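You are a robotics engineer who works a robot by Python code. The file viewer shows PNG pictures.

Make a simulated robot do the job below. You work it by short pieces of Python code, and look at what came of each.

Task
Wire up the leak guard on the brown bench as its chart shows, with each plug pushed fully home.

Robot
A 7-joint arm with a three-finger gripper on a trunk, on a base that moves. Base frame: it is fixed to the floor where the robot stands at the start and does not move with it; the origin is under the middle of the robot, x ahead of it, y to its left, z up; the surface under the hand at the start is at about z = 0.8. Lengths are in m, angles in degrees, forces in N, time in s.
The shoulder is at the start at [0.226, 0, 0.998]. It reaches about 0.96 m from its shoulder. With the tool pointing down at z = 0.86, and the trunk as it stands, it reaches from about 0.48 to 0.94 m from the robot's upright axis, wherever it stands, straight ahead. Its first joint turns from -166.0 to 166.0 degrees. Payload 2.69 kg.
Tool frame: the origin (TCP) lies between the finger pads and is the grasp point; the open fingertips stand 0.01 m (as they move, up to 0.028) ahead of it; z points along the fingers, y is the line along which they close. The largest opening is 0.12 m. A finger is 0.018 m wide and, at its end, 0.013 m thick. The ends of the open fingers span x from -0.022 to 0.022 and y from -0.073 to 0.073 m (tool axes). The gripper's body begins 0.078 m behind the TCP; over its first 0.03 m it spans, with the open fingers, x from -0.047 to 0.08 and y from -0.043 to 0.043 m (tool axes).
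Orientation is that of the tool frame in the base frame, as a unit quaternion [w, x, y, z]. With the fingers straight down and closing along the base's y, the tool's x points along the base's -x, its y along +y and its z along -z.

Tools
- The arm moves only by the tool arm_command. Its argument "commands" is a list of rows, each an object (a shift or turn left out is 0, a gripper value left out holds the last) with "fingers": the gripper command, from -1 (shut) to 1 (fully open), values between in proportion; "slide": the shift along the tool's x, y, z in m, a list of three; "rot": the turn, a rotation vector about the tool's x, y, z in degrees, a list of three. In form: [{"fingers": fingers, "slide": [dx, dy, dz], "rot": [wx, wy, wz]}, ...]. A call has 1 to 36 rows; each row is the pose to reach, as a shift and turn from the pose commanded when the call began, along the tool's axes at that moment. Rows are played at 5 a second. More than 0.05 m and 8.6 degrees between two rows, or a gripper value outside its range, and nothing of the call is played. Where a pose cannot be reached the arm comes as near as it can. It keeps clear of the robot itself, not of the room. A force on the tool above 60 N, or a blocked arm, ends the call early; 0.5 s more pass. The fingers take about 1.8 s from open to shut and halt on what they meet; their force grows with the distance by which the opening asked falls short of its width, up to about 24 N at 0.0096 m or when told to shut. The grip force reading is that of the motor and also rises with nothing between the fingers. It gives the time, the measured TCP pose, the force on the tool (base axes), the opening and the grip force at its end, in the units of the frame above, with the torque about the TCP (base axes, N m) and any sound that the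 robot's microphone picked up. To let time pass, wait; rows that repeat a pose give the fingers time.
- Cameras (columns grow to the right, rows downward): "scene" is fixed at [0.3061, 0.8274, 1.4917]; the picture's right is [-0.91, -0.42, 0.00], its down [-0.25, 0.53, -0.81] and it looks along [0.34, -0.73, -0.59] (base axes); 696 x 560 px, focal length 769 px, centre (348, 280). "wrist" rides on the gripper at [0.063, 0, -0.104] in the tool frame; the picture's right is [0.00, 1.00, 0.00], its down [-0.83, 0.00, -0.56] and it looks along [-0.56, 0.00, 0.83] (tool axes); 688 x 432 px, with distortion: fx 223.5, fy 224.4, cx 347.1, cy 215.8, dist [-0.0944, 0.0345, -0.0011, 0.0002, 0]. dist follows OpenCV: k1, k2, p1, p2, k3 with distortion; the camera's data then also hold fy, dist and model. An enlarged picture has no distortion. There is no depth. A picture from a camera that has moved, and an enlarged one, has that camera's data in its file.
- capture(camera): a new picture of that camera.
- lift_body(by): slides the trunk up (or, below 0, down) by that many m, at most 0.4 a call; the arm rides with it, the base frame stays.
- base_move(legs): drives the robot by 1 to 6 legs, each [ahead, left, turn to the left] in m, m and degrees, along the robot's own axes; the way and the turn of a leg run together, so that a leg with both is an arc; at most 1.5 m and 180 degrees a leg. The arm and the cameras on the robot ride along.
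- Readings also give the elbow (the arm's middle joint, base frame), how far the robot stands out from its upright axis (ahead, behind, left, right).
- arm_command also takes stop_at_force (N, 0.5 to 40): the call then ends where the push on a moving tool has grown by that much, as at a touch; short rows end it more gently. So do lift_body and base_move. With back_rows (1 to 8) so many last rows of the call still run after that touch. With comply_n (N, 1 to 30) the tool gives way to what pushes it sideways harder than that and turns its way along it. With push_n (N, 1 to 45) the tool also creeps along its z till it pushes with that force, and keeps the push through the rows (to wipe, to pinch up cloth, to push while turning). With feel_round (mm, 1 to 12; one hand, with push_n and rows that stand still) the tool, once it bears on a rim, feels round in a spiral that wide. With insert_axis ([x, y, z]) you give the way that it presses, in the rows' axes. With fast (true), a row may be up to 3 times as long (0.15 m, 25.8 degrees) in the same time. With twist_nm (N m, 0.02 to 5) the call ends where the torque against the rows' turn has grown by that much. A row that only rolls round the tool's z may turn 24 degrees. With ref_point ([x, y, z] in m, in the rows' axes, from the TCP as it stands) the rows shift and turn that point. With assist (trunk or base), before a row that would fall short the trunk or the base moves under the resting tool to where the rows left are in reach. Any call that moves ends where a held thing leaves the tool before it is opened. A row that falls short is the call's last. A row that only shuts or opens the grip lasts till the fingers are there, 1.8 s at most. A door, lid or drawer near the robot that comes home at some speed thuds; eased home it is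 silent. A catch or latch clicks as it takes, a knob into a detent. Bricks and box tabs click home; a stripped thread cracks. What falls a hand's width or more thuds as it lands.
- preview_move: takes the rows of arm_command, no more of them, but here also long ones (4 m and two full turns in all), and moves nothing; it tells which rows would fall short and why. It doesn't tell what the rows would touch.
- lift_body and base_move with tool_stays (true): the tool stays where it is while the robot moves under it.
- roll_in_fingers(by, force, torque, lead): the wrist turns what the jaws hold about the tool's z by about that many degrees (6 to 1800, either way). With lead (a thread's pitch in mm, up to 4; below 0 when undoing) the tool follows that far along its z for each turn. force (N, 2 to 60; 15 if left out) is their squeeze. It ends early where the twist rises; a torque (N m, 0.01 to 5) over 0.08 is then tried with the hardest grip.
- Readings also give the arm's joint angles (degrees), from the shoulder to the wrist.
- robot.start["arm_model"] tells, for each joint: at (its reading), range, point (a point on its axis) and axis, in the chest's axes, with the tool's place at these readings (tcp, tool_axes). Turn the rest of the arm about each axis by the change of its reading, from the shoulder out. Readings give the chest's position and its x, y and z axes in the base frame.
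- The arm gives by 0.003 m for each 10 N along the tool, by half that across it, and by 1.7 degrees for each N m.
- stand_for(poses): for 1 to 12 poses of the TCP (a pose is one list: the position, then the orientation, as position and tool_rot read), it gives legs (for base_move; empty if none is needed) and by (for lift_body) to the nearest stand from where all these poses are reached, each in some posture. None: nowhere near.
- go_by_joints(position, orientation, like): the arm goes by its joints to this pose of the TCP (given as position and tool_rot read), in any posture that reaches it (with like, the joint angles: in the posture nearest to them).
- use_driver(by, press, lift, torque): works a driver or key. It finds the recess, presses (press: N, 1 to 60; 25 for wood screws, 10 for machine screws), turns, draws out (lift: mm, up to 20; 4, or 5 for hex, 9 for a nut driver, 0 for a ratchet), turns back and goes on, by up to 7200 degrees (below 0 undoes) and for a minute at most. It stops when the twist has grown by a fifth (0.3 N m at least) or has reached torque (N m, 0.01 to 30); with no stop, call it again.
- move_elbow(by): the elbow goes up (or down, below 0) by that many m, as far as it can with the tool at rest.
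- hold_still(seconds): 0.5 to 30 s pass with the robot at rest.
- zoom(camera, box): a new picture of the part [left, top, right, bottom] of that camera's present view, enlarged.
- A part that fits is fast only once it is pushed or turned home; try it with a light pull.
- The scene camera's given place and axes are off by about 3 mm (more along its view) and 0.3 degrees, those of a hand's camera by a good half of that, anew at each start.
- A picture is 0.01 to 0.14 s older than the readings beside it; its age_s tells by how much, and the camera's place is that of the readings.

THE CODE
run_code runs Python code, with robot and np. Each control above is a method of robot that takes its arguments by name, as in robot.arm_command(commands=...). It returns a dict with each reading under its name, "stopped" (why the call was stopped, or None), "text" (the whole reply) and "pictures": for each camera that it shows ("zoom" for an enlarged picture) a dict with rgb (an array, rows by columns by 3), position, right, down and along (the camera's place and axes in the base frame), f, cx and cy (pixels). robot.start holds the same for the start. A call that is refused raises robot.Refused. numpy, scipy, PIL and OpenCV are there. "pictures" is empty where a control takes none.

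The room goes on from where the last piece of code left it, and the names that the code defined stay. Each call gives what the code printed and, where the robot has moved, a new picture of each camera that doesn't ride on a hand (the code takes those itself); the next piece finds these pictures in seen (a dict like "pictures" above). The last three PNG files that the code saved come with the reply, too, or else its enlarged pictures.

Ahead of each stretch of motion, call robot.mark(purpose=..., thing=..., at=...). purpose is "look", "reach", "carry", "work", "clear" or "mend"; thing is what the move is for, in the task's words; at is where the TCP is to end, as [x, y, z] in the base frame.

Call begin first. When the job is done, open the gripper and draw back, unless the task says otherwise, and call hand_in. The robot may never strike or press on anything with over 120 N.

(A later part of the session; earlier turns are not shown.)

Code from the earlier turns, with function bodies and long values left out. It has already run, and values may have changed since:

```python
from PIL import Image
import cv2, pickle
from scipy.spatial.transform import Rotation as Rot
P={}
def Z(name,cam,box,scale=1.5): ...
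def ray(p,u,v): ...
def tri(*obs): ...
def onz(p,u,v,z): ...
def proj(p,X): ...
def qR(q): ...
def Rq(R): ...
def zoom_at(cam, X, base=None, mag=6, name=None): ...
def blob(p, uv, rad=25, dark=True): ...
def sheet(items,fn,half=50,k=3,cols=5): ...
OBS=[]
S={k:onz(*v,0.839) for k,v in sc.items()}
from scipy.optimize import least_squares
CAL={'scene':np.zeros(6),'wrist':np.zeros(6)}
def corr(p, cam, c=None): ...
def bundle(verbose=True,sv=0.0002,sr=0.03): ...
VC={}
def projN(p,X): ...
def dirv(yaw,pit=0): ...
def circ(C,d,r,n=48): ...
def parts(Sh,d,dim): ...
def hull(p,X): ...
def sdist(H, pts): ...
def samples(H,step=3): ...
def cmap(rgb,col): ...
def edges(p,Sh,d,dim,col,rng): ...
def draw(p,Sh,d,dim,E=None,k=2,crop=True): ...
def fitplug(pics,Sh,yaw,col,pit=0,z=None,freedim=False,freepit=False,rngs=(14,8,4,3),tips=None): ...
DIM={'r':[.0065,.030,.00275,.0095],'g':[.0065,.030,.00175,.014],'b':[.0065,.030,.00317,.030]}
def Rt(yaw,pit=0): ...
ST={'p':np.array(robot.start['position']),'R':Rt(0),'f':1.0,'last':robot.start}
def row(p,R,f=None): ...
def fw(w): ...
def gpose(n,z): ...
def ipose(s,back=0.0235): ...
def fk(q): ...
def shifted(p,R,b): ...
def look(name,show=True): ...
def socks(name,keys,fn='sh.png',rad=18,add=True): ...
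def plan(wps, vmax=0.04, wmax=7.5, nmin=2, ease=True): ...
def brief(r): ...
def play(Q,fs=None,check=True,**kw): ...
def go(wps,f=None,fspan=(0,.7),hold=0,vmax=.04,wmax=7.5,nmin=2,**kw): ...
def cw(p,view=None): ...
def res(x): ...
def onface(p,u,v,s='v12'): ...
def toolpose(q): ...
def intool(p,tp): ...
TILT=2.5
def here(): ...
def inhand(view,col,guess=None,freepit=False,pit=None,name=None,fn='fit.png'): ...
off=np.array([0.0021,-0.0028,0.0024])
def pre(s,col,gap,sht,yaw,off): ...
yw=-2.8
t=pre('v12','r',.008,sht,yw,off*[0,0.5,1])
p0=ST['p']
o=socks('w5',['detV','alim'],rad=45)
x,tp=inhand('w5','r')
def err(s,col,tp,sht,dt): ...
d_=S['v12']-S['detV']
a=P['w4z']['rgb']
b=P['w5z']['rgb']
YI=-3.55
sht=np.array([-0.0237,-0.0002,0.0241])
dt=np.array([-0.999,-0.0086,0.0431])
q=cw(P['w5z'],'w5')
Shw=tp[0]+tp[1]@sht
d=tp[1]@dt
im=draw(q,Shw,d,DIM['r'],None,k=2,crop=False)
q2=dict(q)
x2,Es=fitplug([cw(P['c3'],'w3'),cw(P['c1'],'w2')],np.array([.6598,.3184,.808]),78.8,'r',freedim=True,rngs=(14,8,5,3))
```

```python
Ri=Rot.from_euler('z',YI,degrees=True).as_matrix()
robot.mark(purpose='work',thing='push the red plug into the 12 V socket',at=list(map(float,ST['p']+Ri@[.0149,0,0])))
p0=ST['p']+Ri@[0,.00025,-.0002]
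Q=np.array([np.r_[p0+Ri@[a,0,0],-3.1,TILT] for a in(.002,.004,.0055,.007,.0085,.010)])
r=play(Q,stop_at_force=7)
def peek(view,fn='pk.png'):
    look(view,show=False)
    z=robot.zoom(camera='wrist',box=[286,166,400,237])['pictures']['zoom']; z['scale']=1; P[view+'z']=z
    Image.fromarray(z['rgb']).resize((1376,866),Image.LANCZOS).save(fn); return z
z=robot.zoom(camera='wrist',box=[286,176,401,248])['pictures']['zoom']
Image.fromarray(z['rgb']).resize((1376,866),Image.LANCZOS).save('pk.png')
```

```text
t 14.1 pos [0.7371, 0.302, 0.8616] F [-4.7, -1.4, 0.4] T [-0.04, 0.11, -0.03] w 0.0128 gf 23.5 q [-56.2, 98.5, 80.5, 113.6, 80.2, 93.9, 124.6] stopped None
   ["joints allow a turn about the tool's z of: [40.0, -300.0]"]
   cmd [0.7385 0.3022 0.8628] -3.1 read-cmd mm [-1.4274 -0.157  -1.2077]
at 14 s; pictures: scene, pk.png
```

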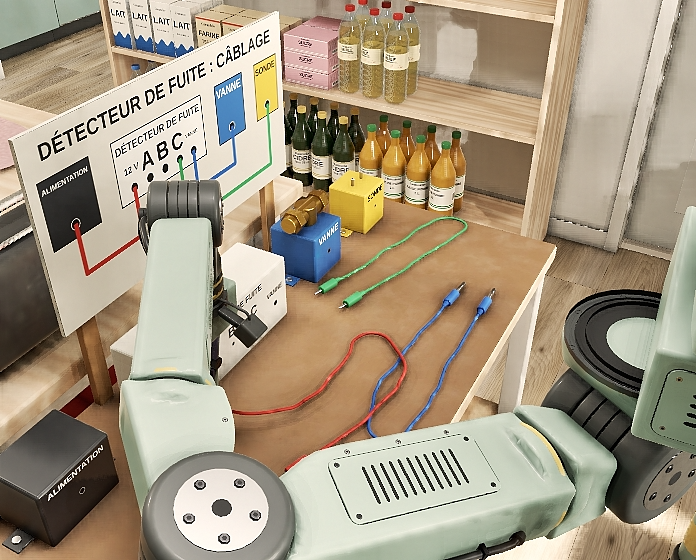

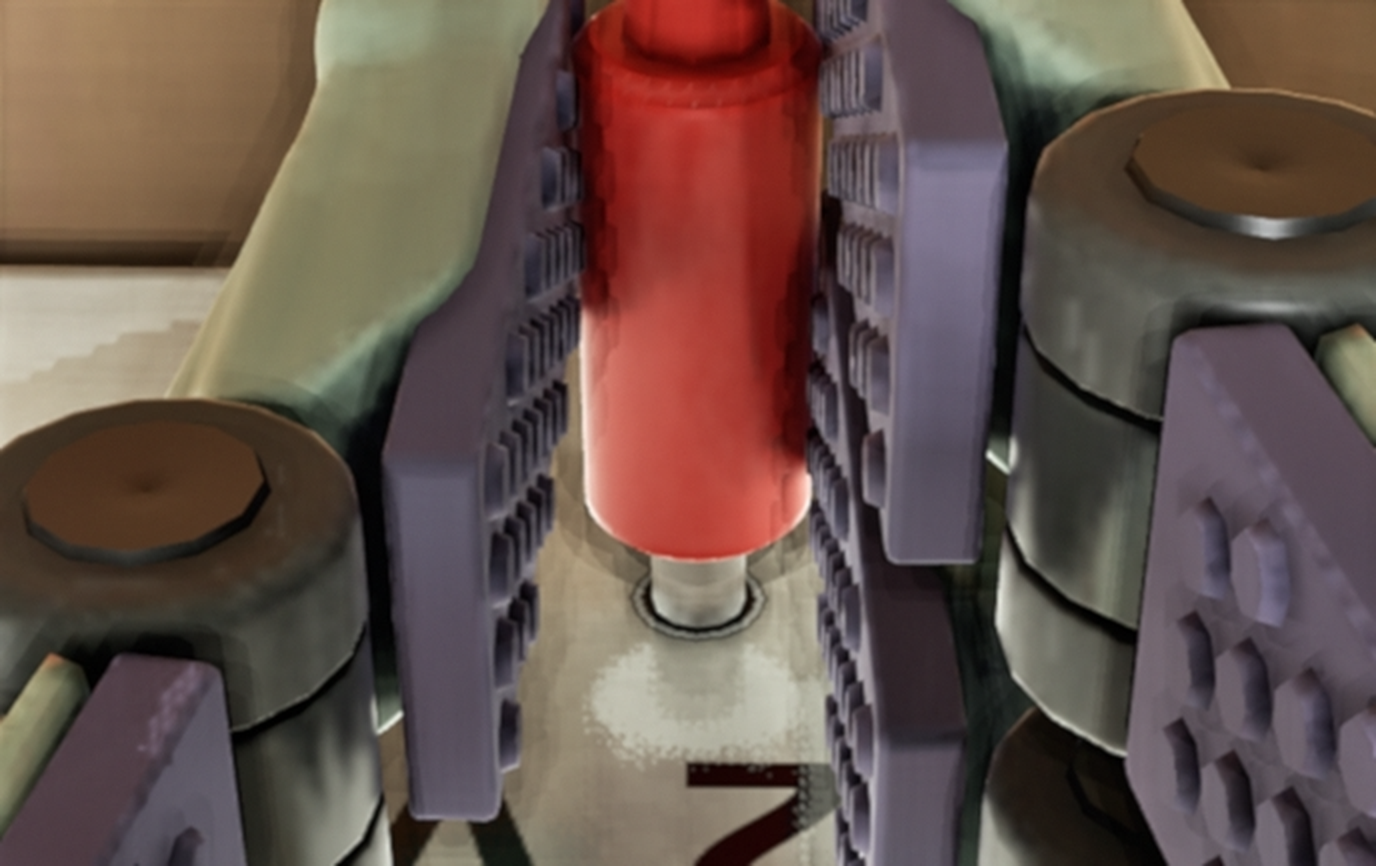

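```python
Q=np.array([np.r_[p0+Ri@[a,0,0],-3.1,TILT] for a in(.0115,.013,.0145,.0155,.0165,.0173,.018,.018,.018)])
r=play(Q,stop_at_force=16)
def peek(fn='pk.png'):
    z=robot.zoom(camera='wrist',box=[286,176,401,248])['pictures']['zoom']; z['scale']=1
    Image.fromarray(z['rgb']).resize((1376,866),Image.LANCZOS).save(fn); return z
z=peek()
look('w6',show=False)
def resect(view,keys,rad=45,show=False):
    # camera shift (turn held near the reading) from the sockets seen
    ob=[]
    for k in keys:
        z=zoom_at('wrist',S[k],corr(P[view],'wrist')); u0=proj(corr(z,'wrist'),S[k])
        if 20<u0[0]<668 and 20<u0[1]<412:
            uv,n=blob(z,u0,rad); ob.append((k,z,uv))
    def res(c): return np.concatenate([(proj(corr(z,None,CAL['wrist']+c),S[k])-uv)/z['f']/.0007 for k,z,uv in ob]+[c[:3]/.0008,c[3:]/np.radians(.04)])
    s=least_squares(res,np.zeros(6),x_scale=1e-3,loss='soft_l1'); VC[view]=s.x
    print('resect',view,(s.x*1000).round(2),s.fun[:-6].round(1))
    if show: sheet([(z,uv,k) for k,z,uv in ob],'sh.png',half=40,k=2,cols=6)
    return toolpose(cw(P[view],view))
tp=resect('w6',['B','C','detV','alim']); e=err('v12','r',tp,sht,dt)
```

```text
t 16.1 pos [0.7426, 0.3014, 0.8608] F [-8.5, 1.7, 1.2] T [0.03, 0.18, -0.02] w 0.0128 gf 23.7 q [-55.3, 98.6, 80.8, 112.2, 80.2, 94.3, 125.0] stopped None
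   ['mean force: [-9.31, 1.09, -0.24]', "joints allow a turn about the tool's z of: [40.0, -300.0]"]
   cmd [0.7465 0.3017 0.8628] -3.1 read-cmd mm [-3.912  -0.2617 -2.0077]
resect w6 [-0.36  1.67  0.43 -0.08 -0.34  0.11] [ 0.6  0.3 -0.4 -0.1 -0.  -0.1 -0.1  0.1]
socket - tip (along,left,up) mm [-7.913   0.3703  0.3   ] plug yaw -3.575759230052539 pitch -0.498836141854231
at 16 s; pictures: scene, pk.png
```

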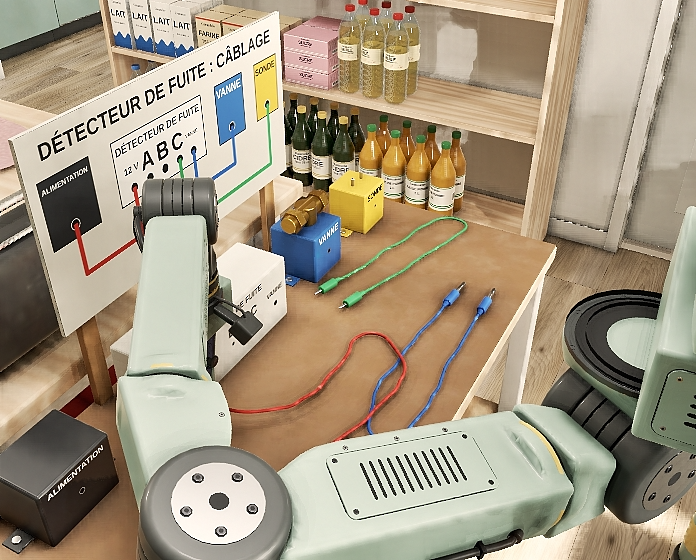

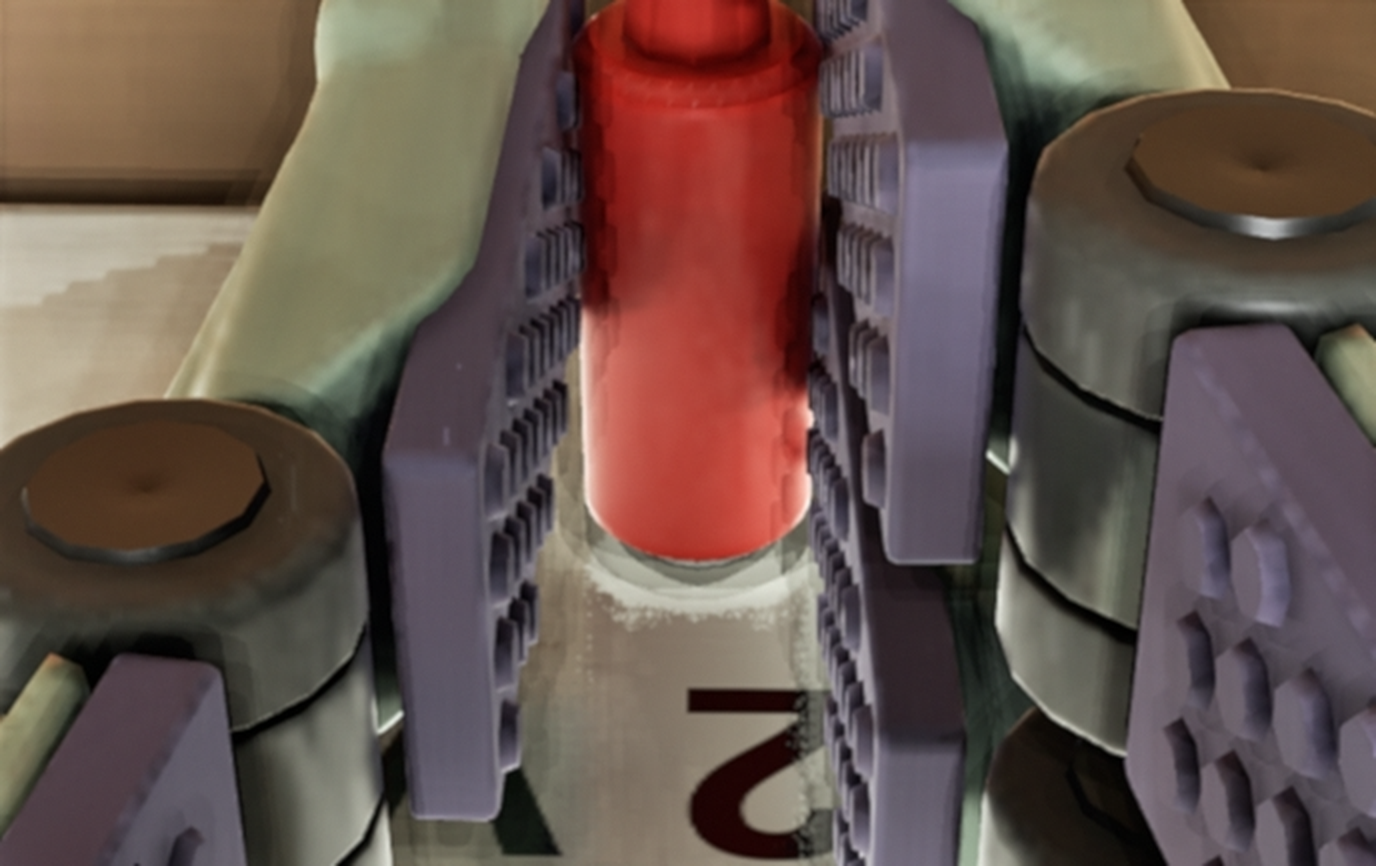

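```python
Q=np.array([np.r_[p0+Ri@[a,0,0],-3.1,TILT+b] for a,b in((.019,.1),(.020,.2),(.021,.3),(.022,.4),(.0228,.5),(.0228,.5),(.0228,.5))])
r=play(Q,stop_at_force=12)
z=peek(); look('w7',show=False)
tp=resect('w7',['B','C','detV','alim']); e=err('v12','r',tp,sht,dt)
```

```text
t 17.7 pos [0.7454, 0.3014, 0.8632] F [-16.6, 2.6, 0.1] T [0.04, 0.36, 0.03] w 0.0128 gf 23.9 q [-55.0, 98.6, 80.9, 111.7, 80.3, 94.3, 125.4] stopped None
   ['mean force: [-17.28, 2.27, 0.55]', "joints allow a turn about the tool's z of: [40.0, -300.0]", 'heard: snap']
   cmd [0.7513 0.3014 0.8628] -3.1 read-cmd mm [-5.9028  0.0356  0.3923]
resect w7 [ 0.61  1.06  0.51 -0.06 -0.72 -1.31] [ 0.6  0.1  0.5  0.1 -1.   0.3 -0.2 -0.4]
socket - tip (along,left,up) mm [-10.0412   0.189    0.2779] plug yaw -3.740918610245606 pitch -0.47821223970851895
at 18 s; pictures: scene, pk.png
```

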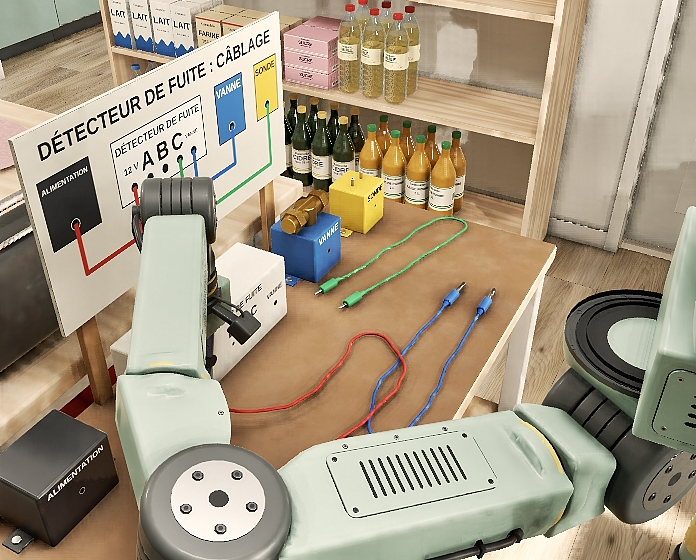

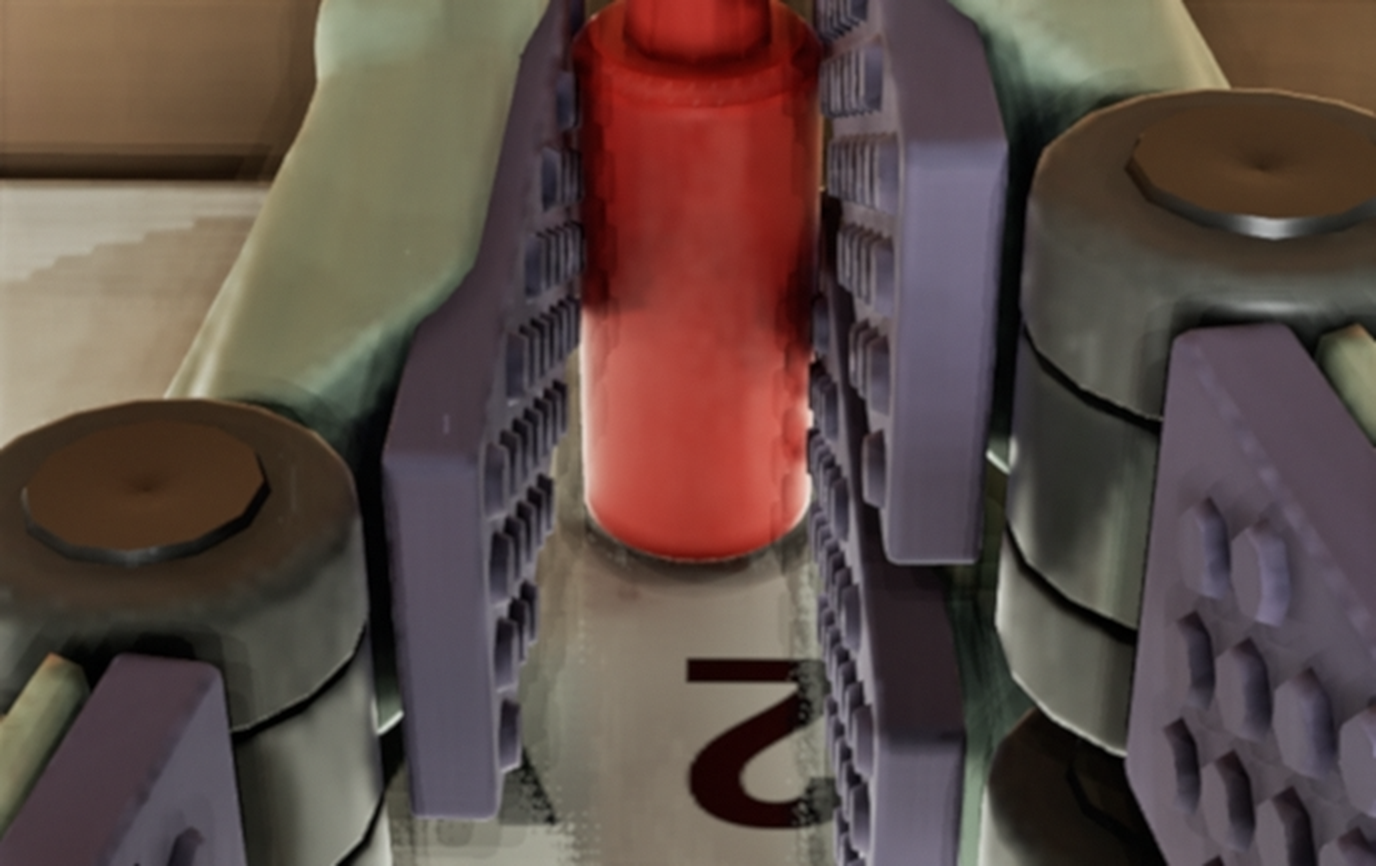

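```python
robot.mark(purpose='work',thing='light pull on the red plug in the 12 V socket',at=list(map(float,p0+Ri@[.0145,0,0])))
Q=np.array([np.r_[p0+Ri@[a,0,0],-3.3,TILT+b] for a,b in((.019,.2),(.016,0),(.0145,-.1),(.0145,-.1),(.0145,-.1))])
r=play(Q)
z=peek(); look('w8',show=False)
tp=resect('w8',['B','C','detV','alim']); e=err('v12','r',tp,sht,dt)
s_=corr(P['s0'],'scene'); print(onz(s_,283,476,.808),onz(s_,305,460,.808))
```

```text
t 18.8 pos [0.745, 0.3015, 0.8628] F [6.4, 0.3, -2.8] T [-0.01, -0.08, 0.01] w 0.0128 gf 23.7 q [-55.7, 98.6, 80.6, 112.8, 80.8, 93.6, 125.0] stopped None
   ['mean force: [6.16, 0.05, -2.89]', "joints allow a turn about the tool's z of: [40.0, -300.0]"]
   cmd [0.743  0.3019 0.8628] -3.3 read-cmd mm [ 1.9812 -0.3784 -0.0077]
resect w8 [ 0.63  1.12  1.03 -0.07 -0.59 -0.08] [ 0.2 -0.4  2.1 -0.6 -1.7  1.3 -0.2  0.2]
socket - tip (along,left,up) mm [-9.918  -0.0518  0.0969] plug yaw -3.738387875158975 pitch 0.34985009888349916
[0.6152 0.3381 0.808 ] [0.6036 0.3069 0.808 ]
at 19 s; pictures: scene, pk.png
```

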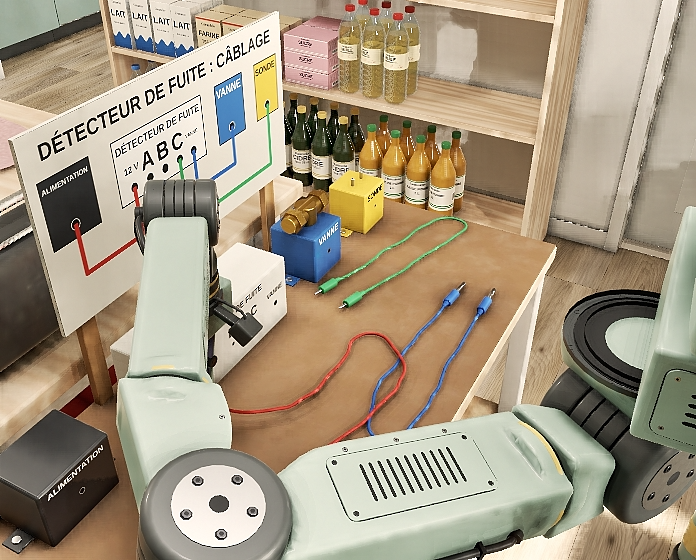

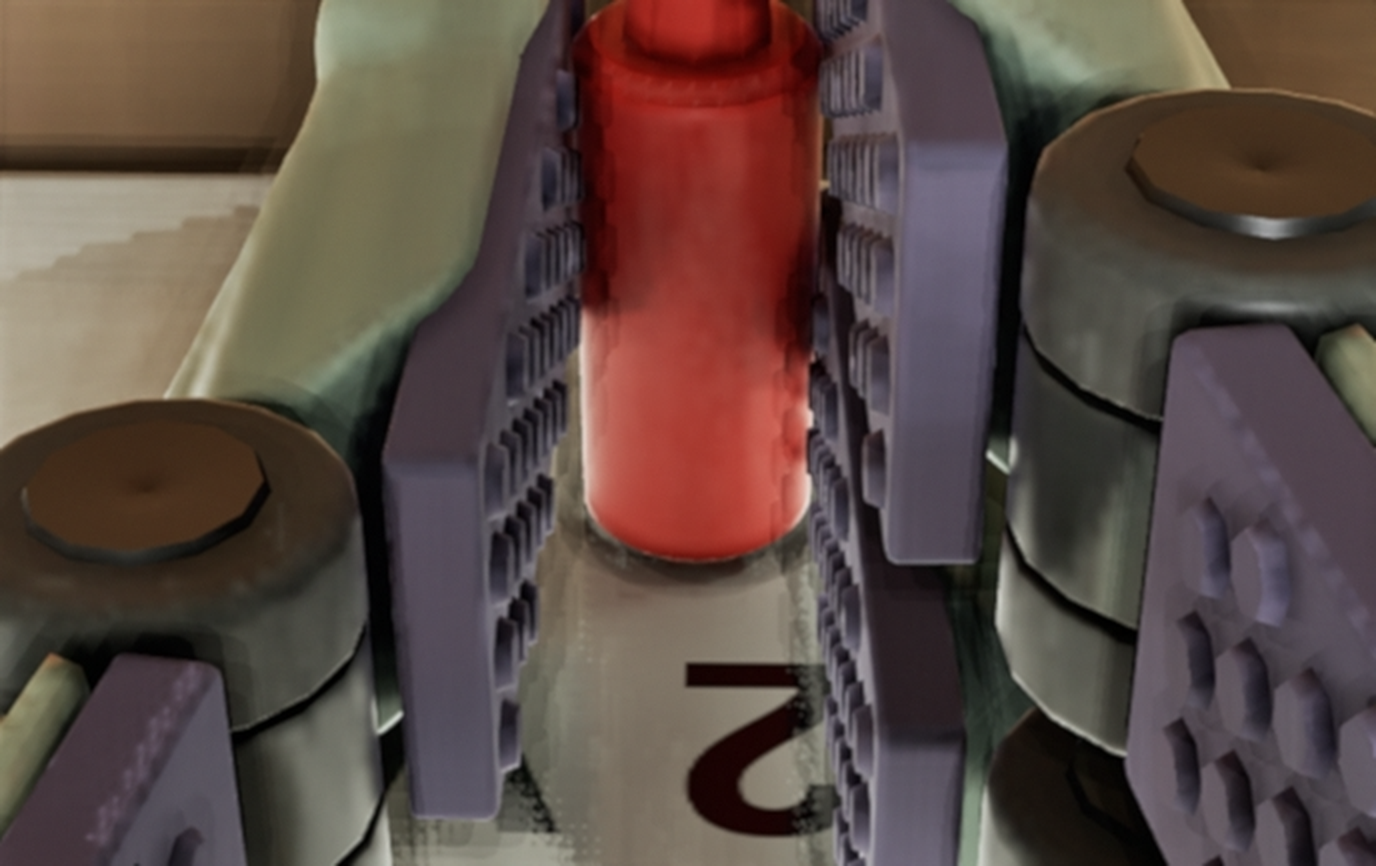

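```python
pn=p0+Ri@[.016,0,0]
robot.mark(purpose='clear',thing='red plug in the 12 V socket',at=list(map(float,pn+Ri@[-.008,0,.022])))
r=play(np.array([np.r_[pn,-3.3,TILT]]*3),[fw(.028)]*3)
robot.mark(purpose='reach',thing='second red plug',at=[0.606,0.307,0.829])
r=go([(pn+Ri@[-.006,0,.020],-3.3,TILT),([0.68,0.303,0.893],30,TILT),([0.606,0.308,0.868],72,TILT)],vmax=.025)
look('w9')
```

```text
t 19.5 pos [0.7432, 0.3003, 0.8636] F [-0.1, 0.2, -0.1] T [-0.01, 0.02, -0.02] w 0.0276 gf 0.0 q [-55.6, 98.5, 80.5, 112.5, 80.4, 93.9, 125.1] stopped None
   ['mean force: [-0.36, -0.07, -0.21]', "joints allow a turn about the tool's z of: [40.0, -300.0]"]
   cmd [0.7445 0.3018 0.8628] -3.3 read-cmd mm [-1.3159 -1.4855  0.7923]
t 23.0 pos [0.6058, 0.3076, 0.8677] F [0.6, -0.4, -0.1] T [0.0, 0.01, -0.02] w 0.0276 gf 0.0 q [-69.6, 108.9, 77.3, 136.3, 69.4, 86.6, 40.2] stopped None
   ["joints allow a turn about the tool's z of: [140.0, -60.0]"]
   cmd [0.606 0.308 0.868] 71.99999999999999 read-cmd mm [-0.2 -0.4 -0.3]
at 23 s; pictures: scene, w9.png
```

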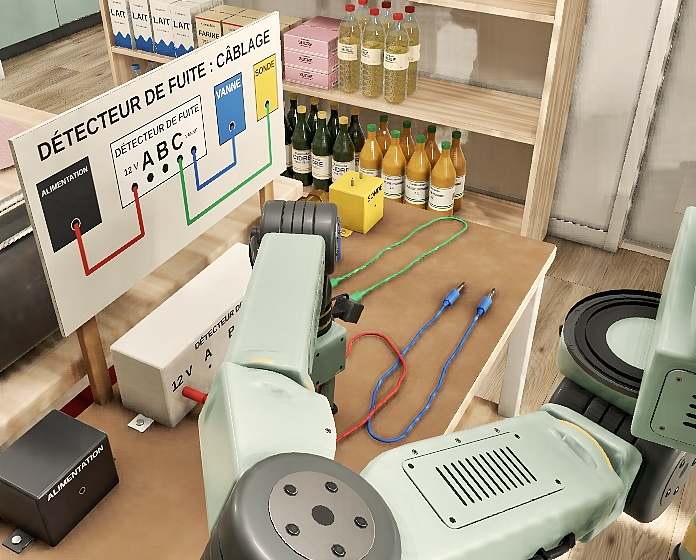

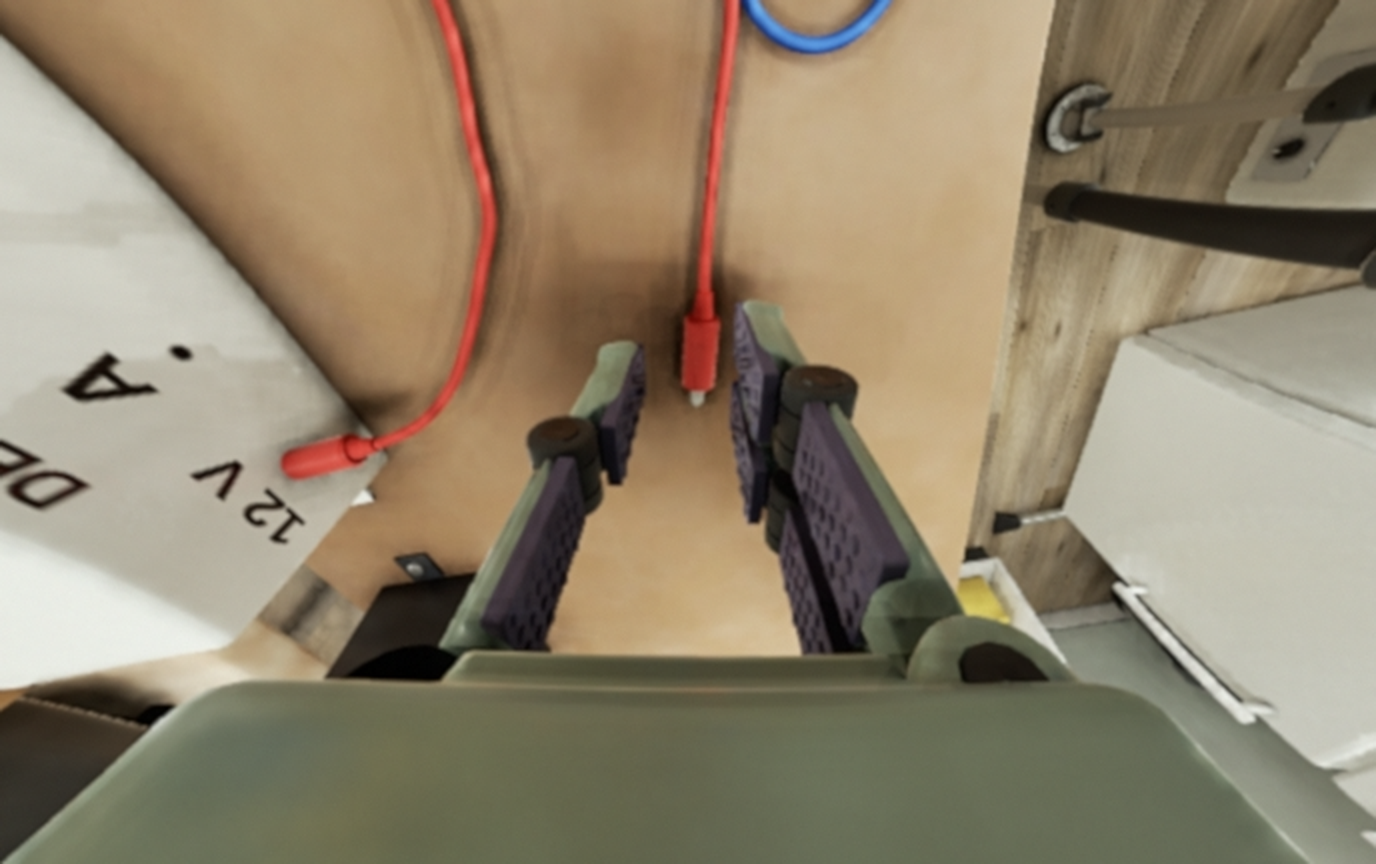

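```python
ZP=0.8079
def locate(view,col,Sh0,yaw0,z=ZP,fn='fit.png',rngs=(24,14,8,5,3)):
    zz=zoom_at('wrist',Sh0-dirv(yaw0)*.010,cw(P[view],view),name=view+'z'); q=cw(zz,view); tp=toolpose(q)
    x,Es=fitplug([q],Sh0,yaw0,col,z=z,rngs=rngs)
    xf,_=fitplug([q],x[:3],x[3],col,rngs=(4,3))
    print('plug',x[:4],'in tool',tp[1].T@(x[:3]-tp[0]),'| free depth',xf[:4],tp[1].T@(xf[:3]-tp[0]),len(Es[0]))
    print('tool',tp[0],'off',tp[0]-ST['p'],'rot',Rot.from_matrix(ST['R'].T@tp[1]).as_rotvec(degrees=True))
    Image.fromarray(draw(q,x[:3],dirv(x[3],x[4]),DIM[col],Es[0],k=2,crop=False)).save(fn)
    return x,xf,tp
tp=resect('w9',['A'],rad=60,show=True)
p=dict(cw(P['w9'],'w9'));p['scale']=2
a=onz(p,698,386,ZP);b=onz(p,703,320,ZP);yaw0=np.degrees(np.arctan2(*(a-b)[[1,0]]));print(a,b,yaw0)
x,xf,tp=locate('w9','r',a,yaw0)
```

```text
resect w9 [-0.62 -0.7  -1.44  0.07 -0.15  0.06] [-0.1 -0.1]
[0.6127 0.3343 0.8079] [0.6021 0.3072 0.8079] 68.66573207248172
plug [ 0.6126  0.334   0.8079 68.8588] in tool [-0.0252  0.0034  0.0638] | free depth [ 0.6125  0.3337  0.8086 68.8378] [-0.0249  0.0034  0.0632] 163
tool [0.6071 0.3065 0.8707] off [ 0.0011 -0.0015  0.0027] rot [0.0473 0.1258 0.2502]
at 23 s; pictures: sh.png, fit.png
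```

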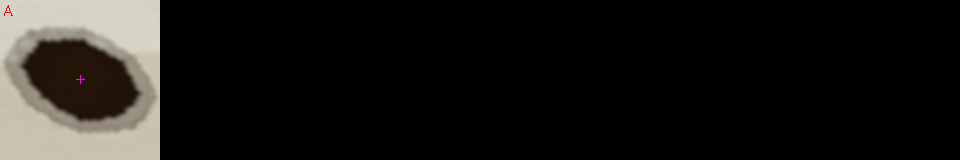

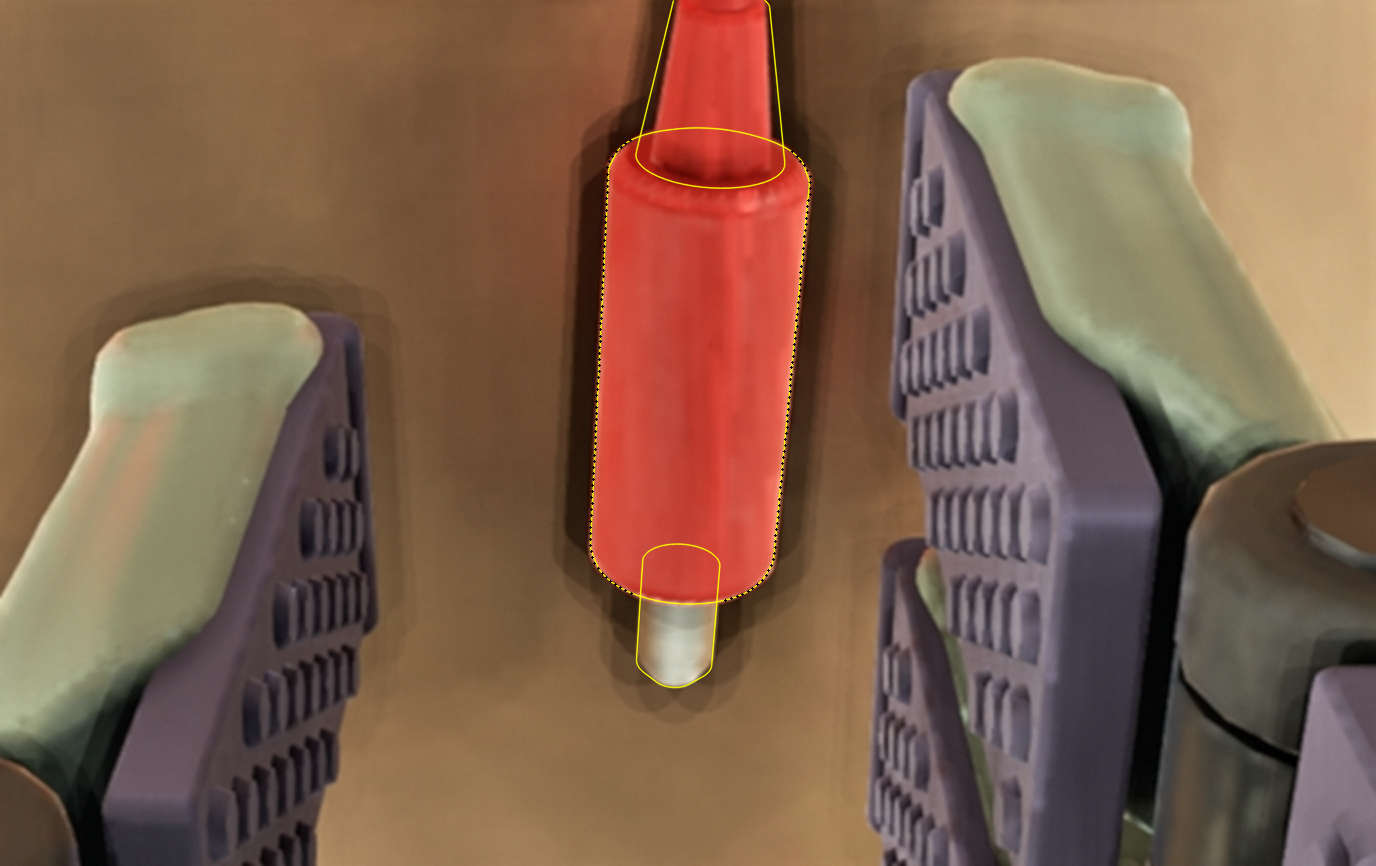

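```python
SHT=np.array([-0.0238,0,0.0241])
def descend(x,tp,zc=0.829,w=.024,dyaw=0.3):
    yaw=x[3]+dyaw; off=tp[0]-ST['p']
    t=x[:3]-Rt(yaw,TILT)@SHT-off; print('z by camera',t[2]); t[2]=zc
    Q=plan([(t+[0,0,.017],yaw,TILT),(t+[0,0,.003],yaw,TILT)],vmax=.012)
    Q=np.vstack([Q]+[np.r_[t+[0,0,dz],yaw,TILT][None] for dz in(.0012,0)])
    fs=np.interp(np.arange(len(Q)),[0,3],[ST['f'],fw(w)])
    return play(Q,fs,stop_at_force=4)
r=descend(x,tp)
look('w10',show=False)
tp=resect('w10',['A'],rad=70)
x,xf,tp=locate('w10','r',x[:3],x[3])
```

```text
z by camera 0.8282890853650458
t 25.2 pos [0.6026, 0.3112, 0.8288] F [0.3, -0.1, 0.3] T [0.01, -0.01, -0.03] w 0.0239 gf 0.1 q [-69.4, 106.3, 83.3, 138.7, 75.6, 84.0, 41.5] stopped None
   ["joints allow a turn about the tool's z of: [130.0, -110.0]"]
   cmd [0.6027 0.3123 0.829 ] 69.15881720387803 read-cmd mm [-0.0539 -1.094  -0.2   ]
resect w10 [-0.24  0.77 -0.43 -0.05 -0.07 -0.07] [-0.   0.1]
plug [ 0.6125  0.3341  0.8079 68.9268] in tool [-0.0249  0.0004  0.0248] | free depth [ 0.6123  0.3336  0.8086 68.9221] [-0.0245  0.0004  0.024 ] 195
tool [0.6037 0.3097 0.8316] off [ 0.001  -0.0026  0.0026] rot [-0.0867  0.1816  0.0026]
at 25 s; pictures: scene, fit.png
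```

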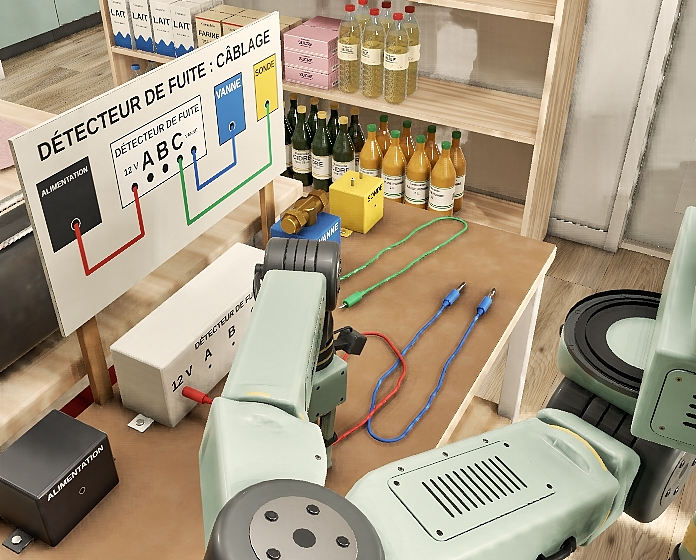

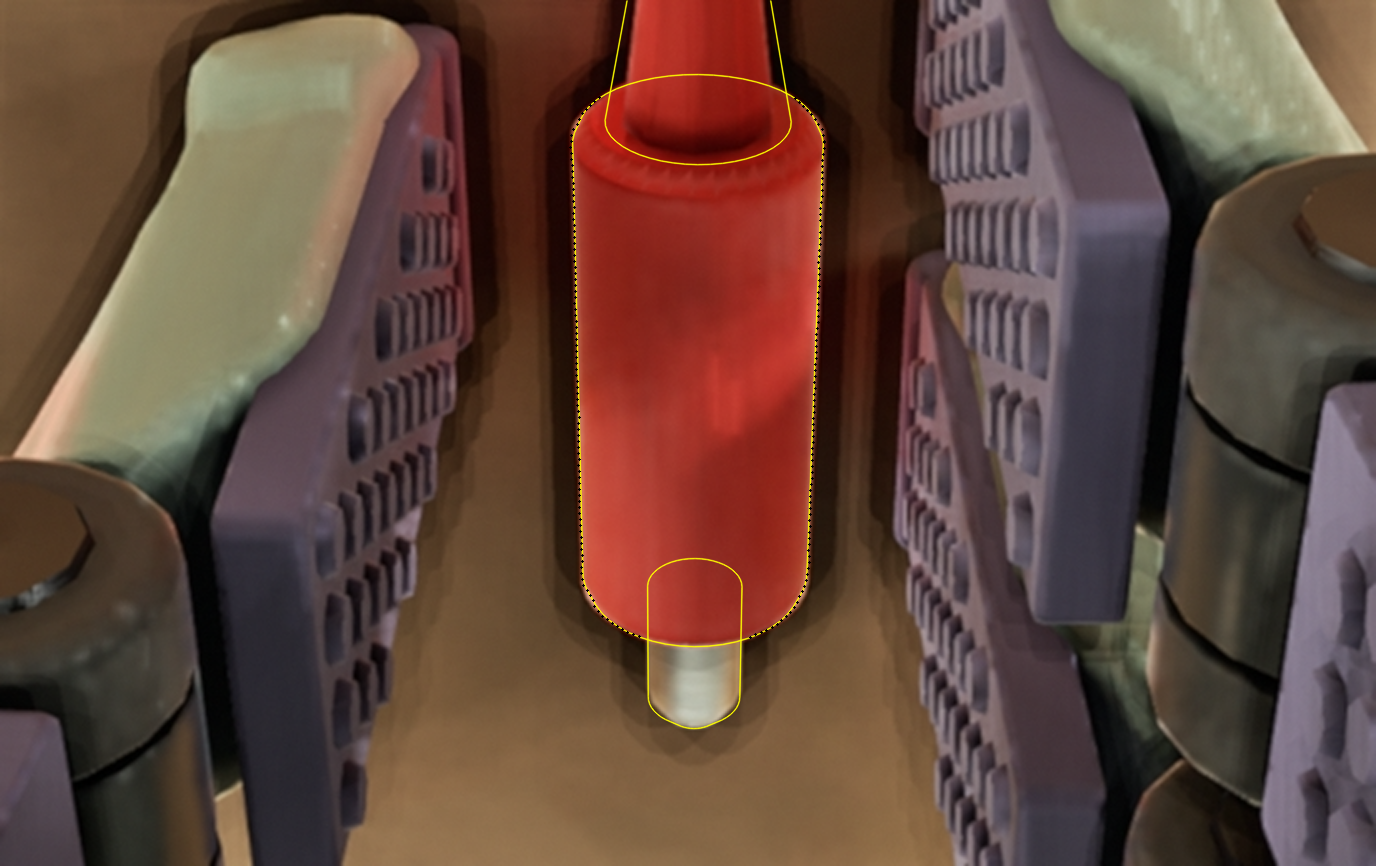

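```python
def fixtool(view,col,zt,sh0,dz=0.0431,fn='fit.png'):
    # plug in the grip, its depth in the tool held at zt
    tp=toolpose(cw(P[view],view))
    z=zoom_at('wrist',tp[0]+tp[1]@np.array([-0.0117-DIM[col][3]*.3,0,0.024]),cw(P[view],view),name=view+'z'); q=cw(z,view)
    # work in a frame that is the tool's, turned upright
    Ru=Rt(0,TILT); t=intool(q,tp); u=dict(t); u['position']=Ru@t['position']
    for k in('right','down','along'): u[k]=Ru@t[k]
    s0=Ru@np.array([sh0[0],sh0[1],zt])
    x,Es=fitplug([u],s0,0,col,z=s0[2],rngs=(12,8,5,3))
    sht=Ru.T@x[:3]; dt=Ru.T@dirv(x[3],0)
    print('in tool',sht,dt,'yaw in grip',x[3],len(Es[0]))
    Image.fromarray(draw(u,x[:3],dirv(x[3]),DIM[col],Es[0],k=2,crop=False)).save(fn)
    return sht,dt,x[3]
q=here(); q[:3]+=dirv(ST['yaw'])*.0007
r=play(np.array([q,q]),[fw(.02),-1],check=False)
look('w11',show=False)
sht,dt,gy=fixtool('w11','r',.0243,[-.024,0],fn='fit0.png')
assert abs(r['gripper_width']-.0128)<.001
yw=YI-gy
t=pre('alim','r',.006,sht,yw,np.array([.0017,-.0012,.0027])); print(t,yw)
robot.mark(purpose='carry',thing='second red plug to the ALIMENTATION socket',at=list(map(float,t)))
p0=ST['p']
r=go([(p0+[0.003,0.006,.016],ST['yaw']-5,TILT),(t-dirv(YI)*.028+[0,-.008,0],6,TILT),(t,yw,TILT)],vmax=.025)
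look('w12')
```

```text
t 26.2 pos [0.6027, 0.3112, 0.8286] F [-0.2, 0.2, 0.1] T [-0.02, -0.01, 0.0] w 0.0128 gf 23.3 q [-69.5, 106.3, 83.3, 138.6, 75.6, 84.0, 41.7] stopped None
   ["joints allow a turn about the tool's z of: [130.0, -110.0]"]
   cmd [0.6029 0.3129 0.829 ] 69.15881720387803 read-cmd mm [-0.2029 -1.7482 -0.4   ]
in tool [-0.0237 -0.0001  0.0243] [-0.999   0.0013  0.0436] yaw in grip 0.07247626706995951 197
[0.7386 0.4731 0.8629] -3.6224762670699593
t 29.0 pos [0.7381, 0.4717, 0.862] F [-0.3, 0.3, -0.6] T [0.0, -0.01, -0.04] w 0.0128 gf 24.1 q [-74.2, 96.4, 80.1, 107.8, 81.8, 95.3, 148.8] stopped None
   ["joints allow a turn about the tool's z of: [20.0, -260.0]"]
   cmd [0.7386 0.4731 0.8629] -3.6224762670699606 read-cmd mm [-0.4605 -1.3582 -0.9207]
at 29 s; pictures: scene, fit0.png, w12.png
```

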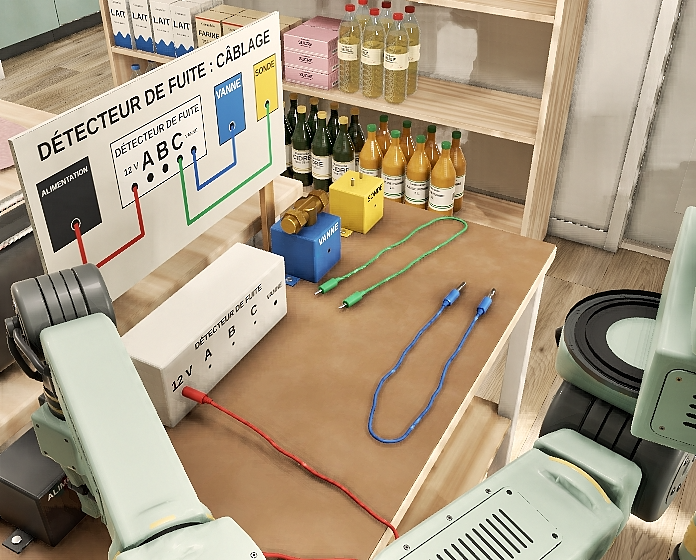

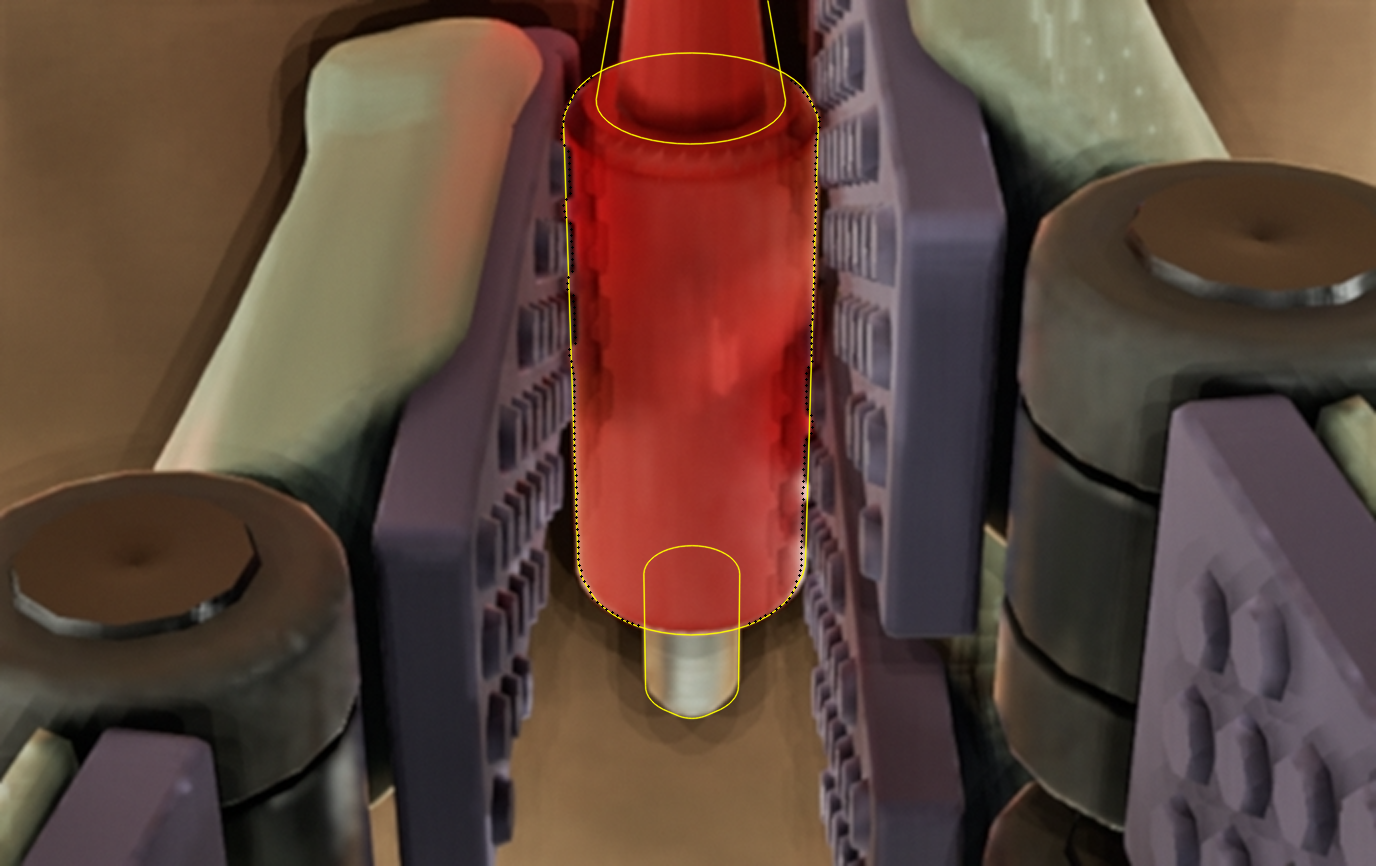

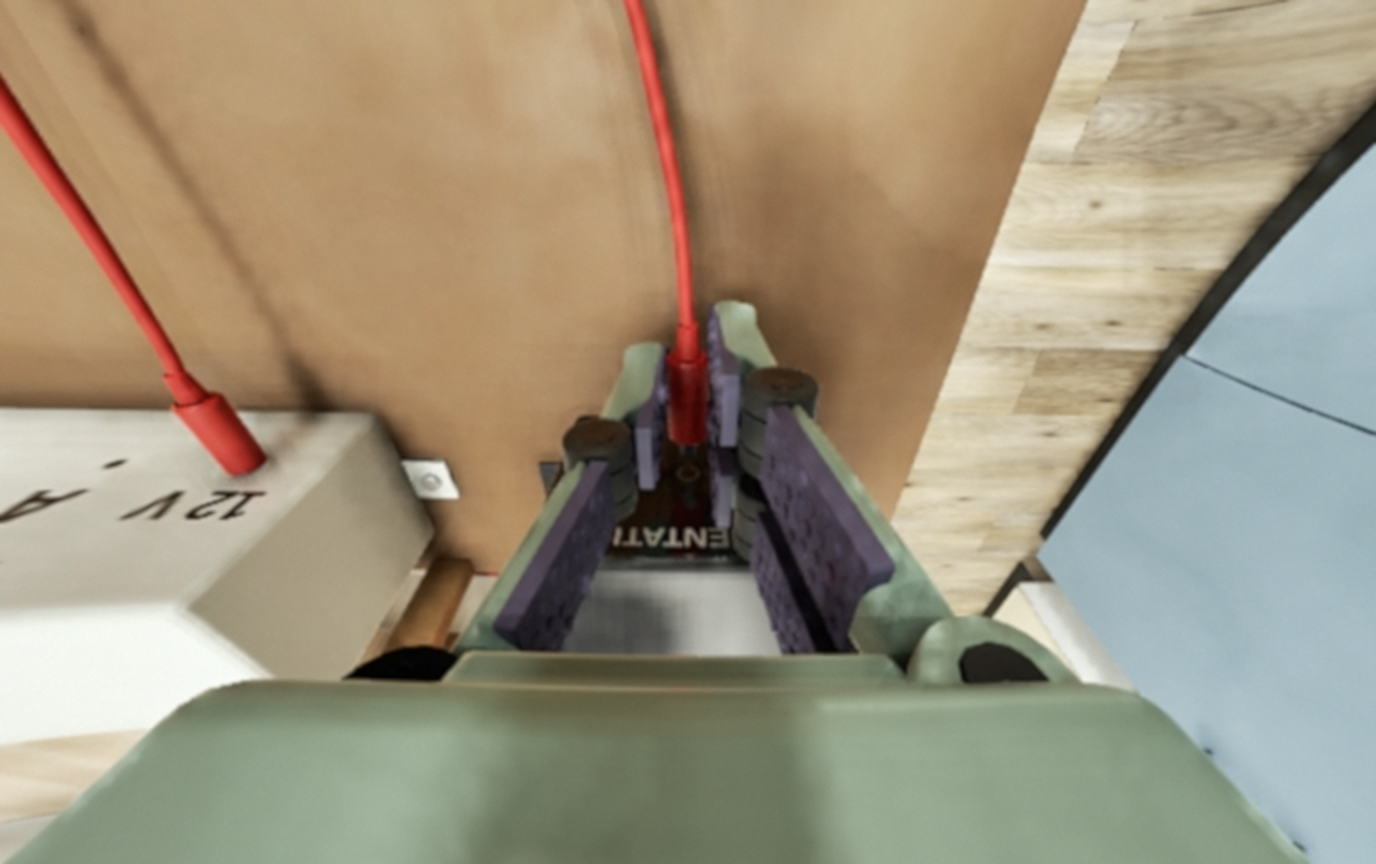

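```python
o=socks('w12',['alim','A'],rad=45,add=False)
sht2,dt2,gy=fixtool('w12','r',.0243,[-.024,0],fn='fit0.png')
z=peek()
im=z['rgb'].astype(float); im=255*(im/255)**.5
Image.fromarray(im.astype(np.uint8)).resize((1376,866),Image.LANCZOS).save('pk.png'); P['w12k']=dict(z,scale=2)
```

```text
alim [-1.6 36.2] A [-6.1 -5.2] 
in tool [-0.0237 -0.0001  0.0243] [-0.999   0.0026  0.0436] yaw in grip 0.14873839457155644 116
at 29 s; pictures: sh.png, fit0.png, pk.png
```

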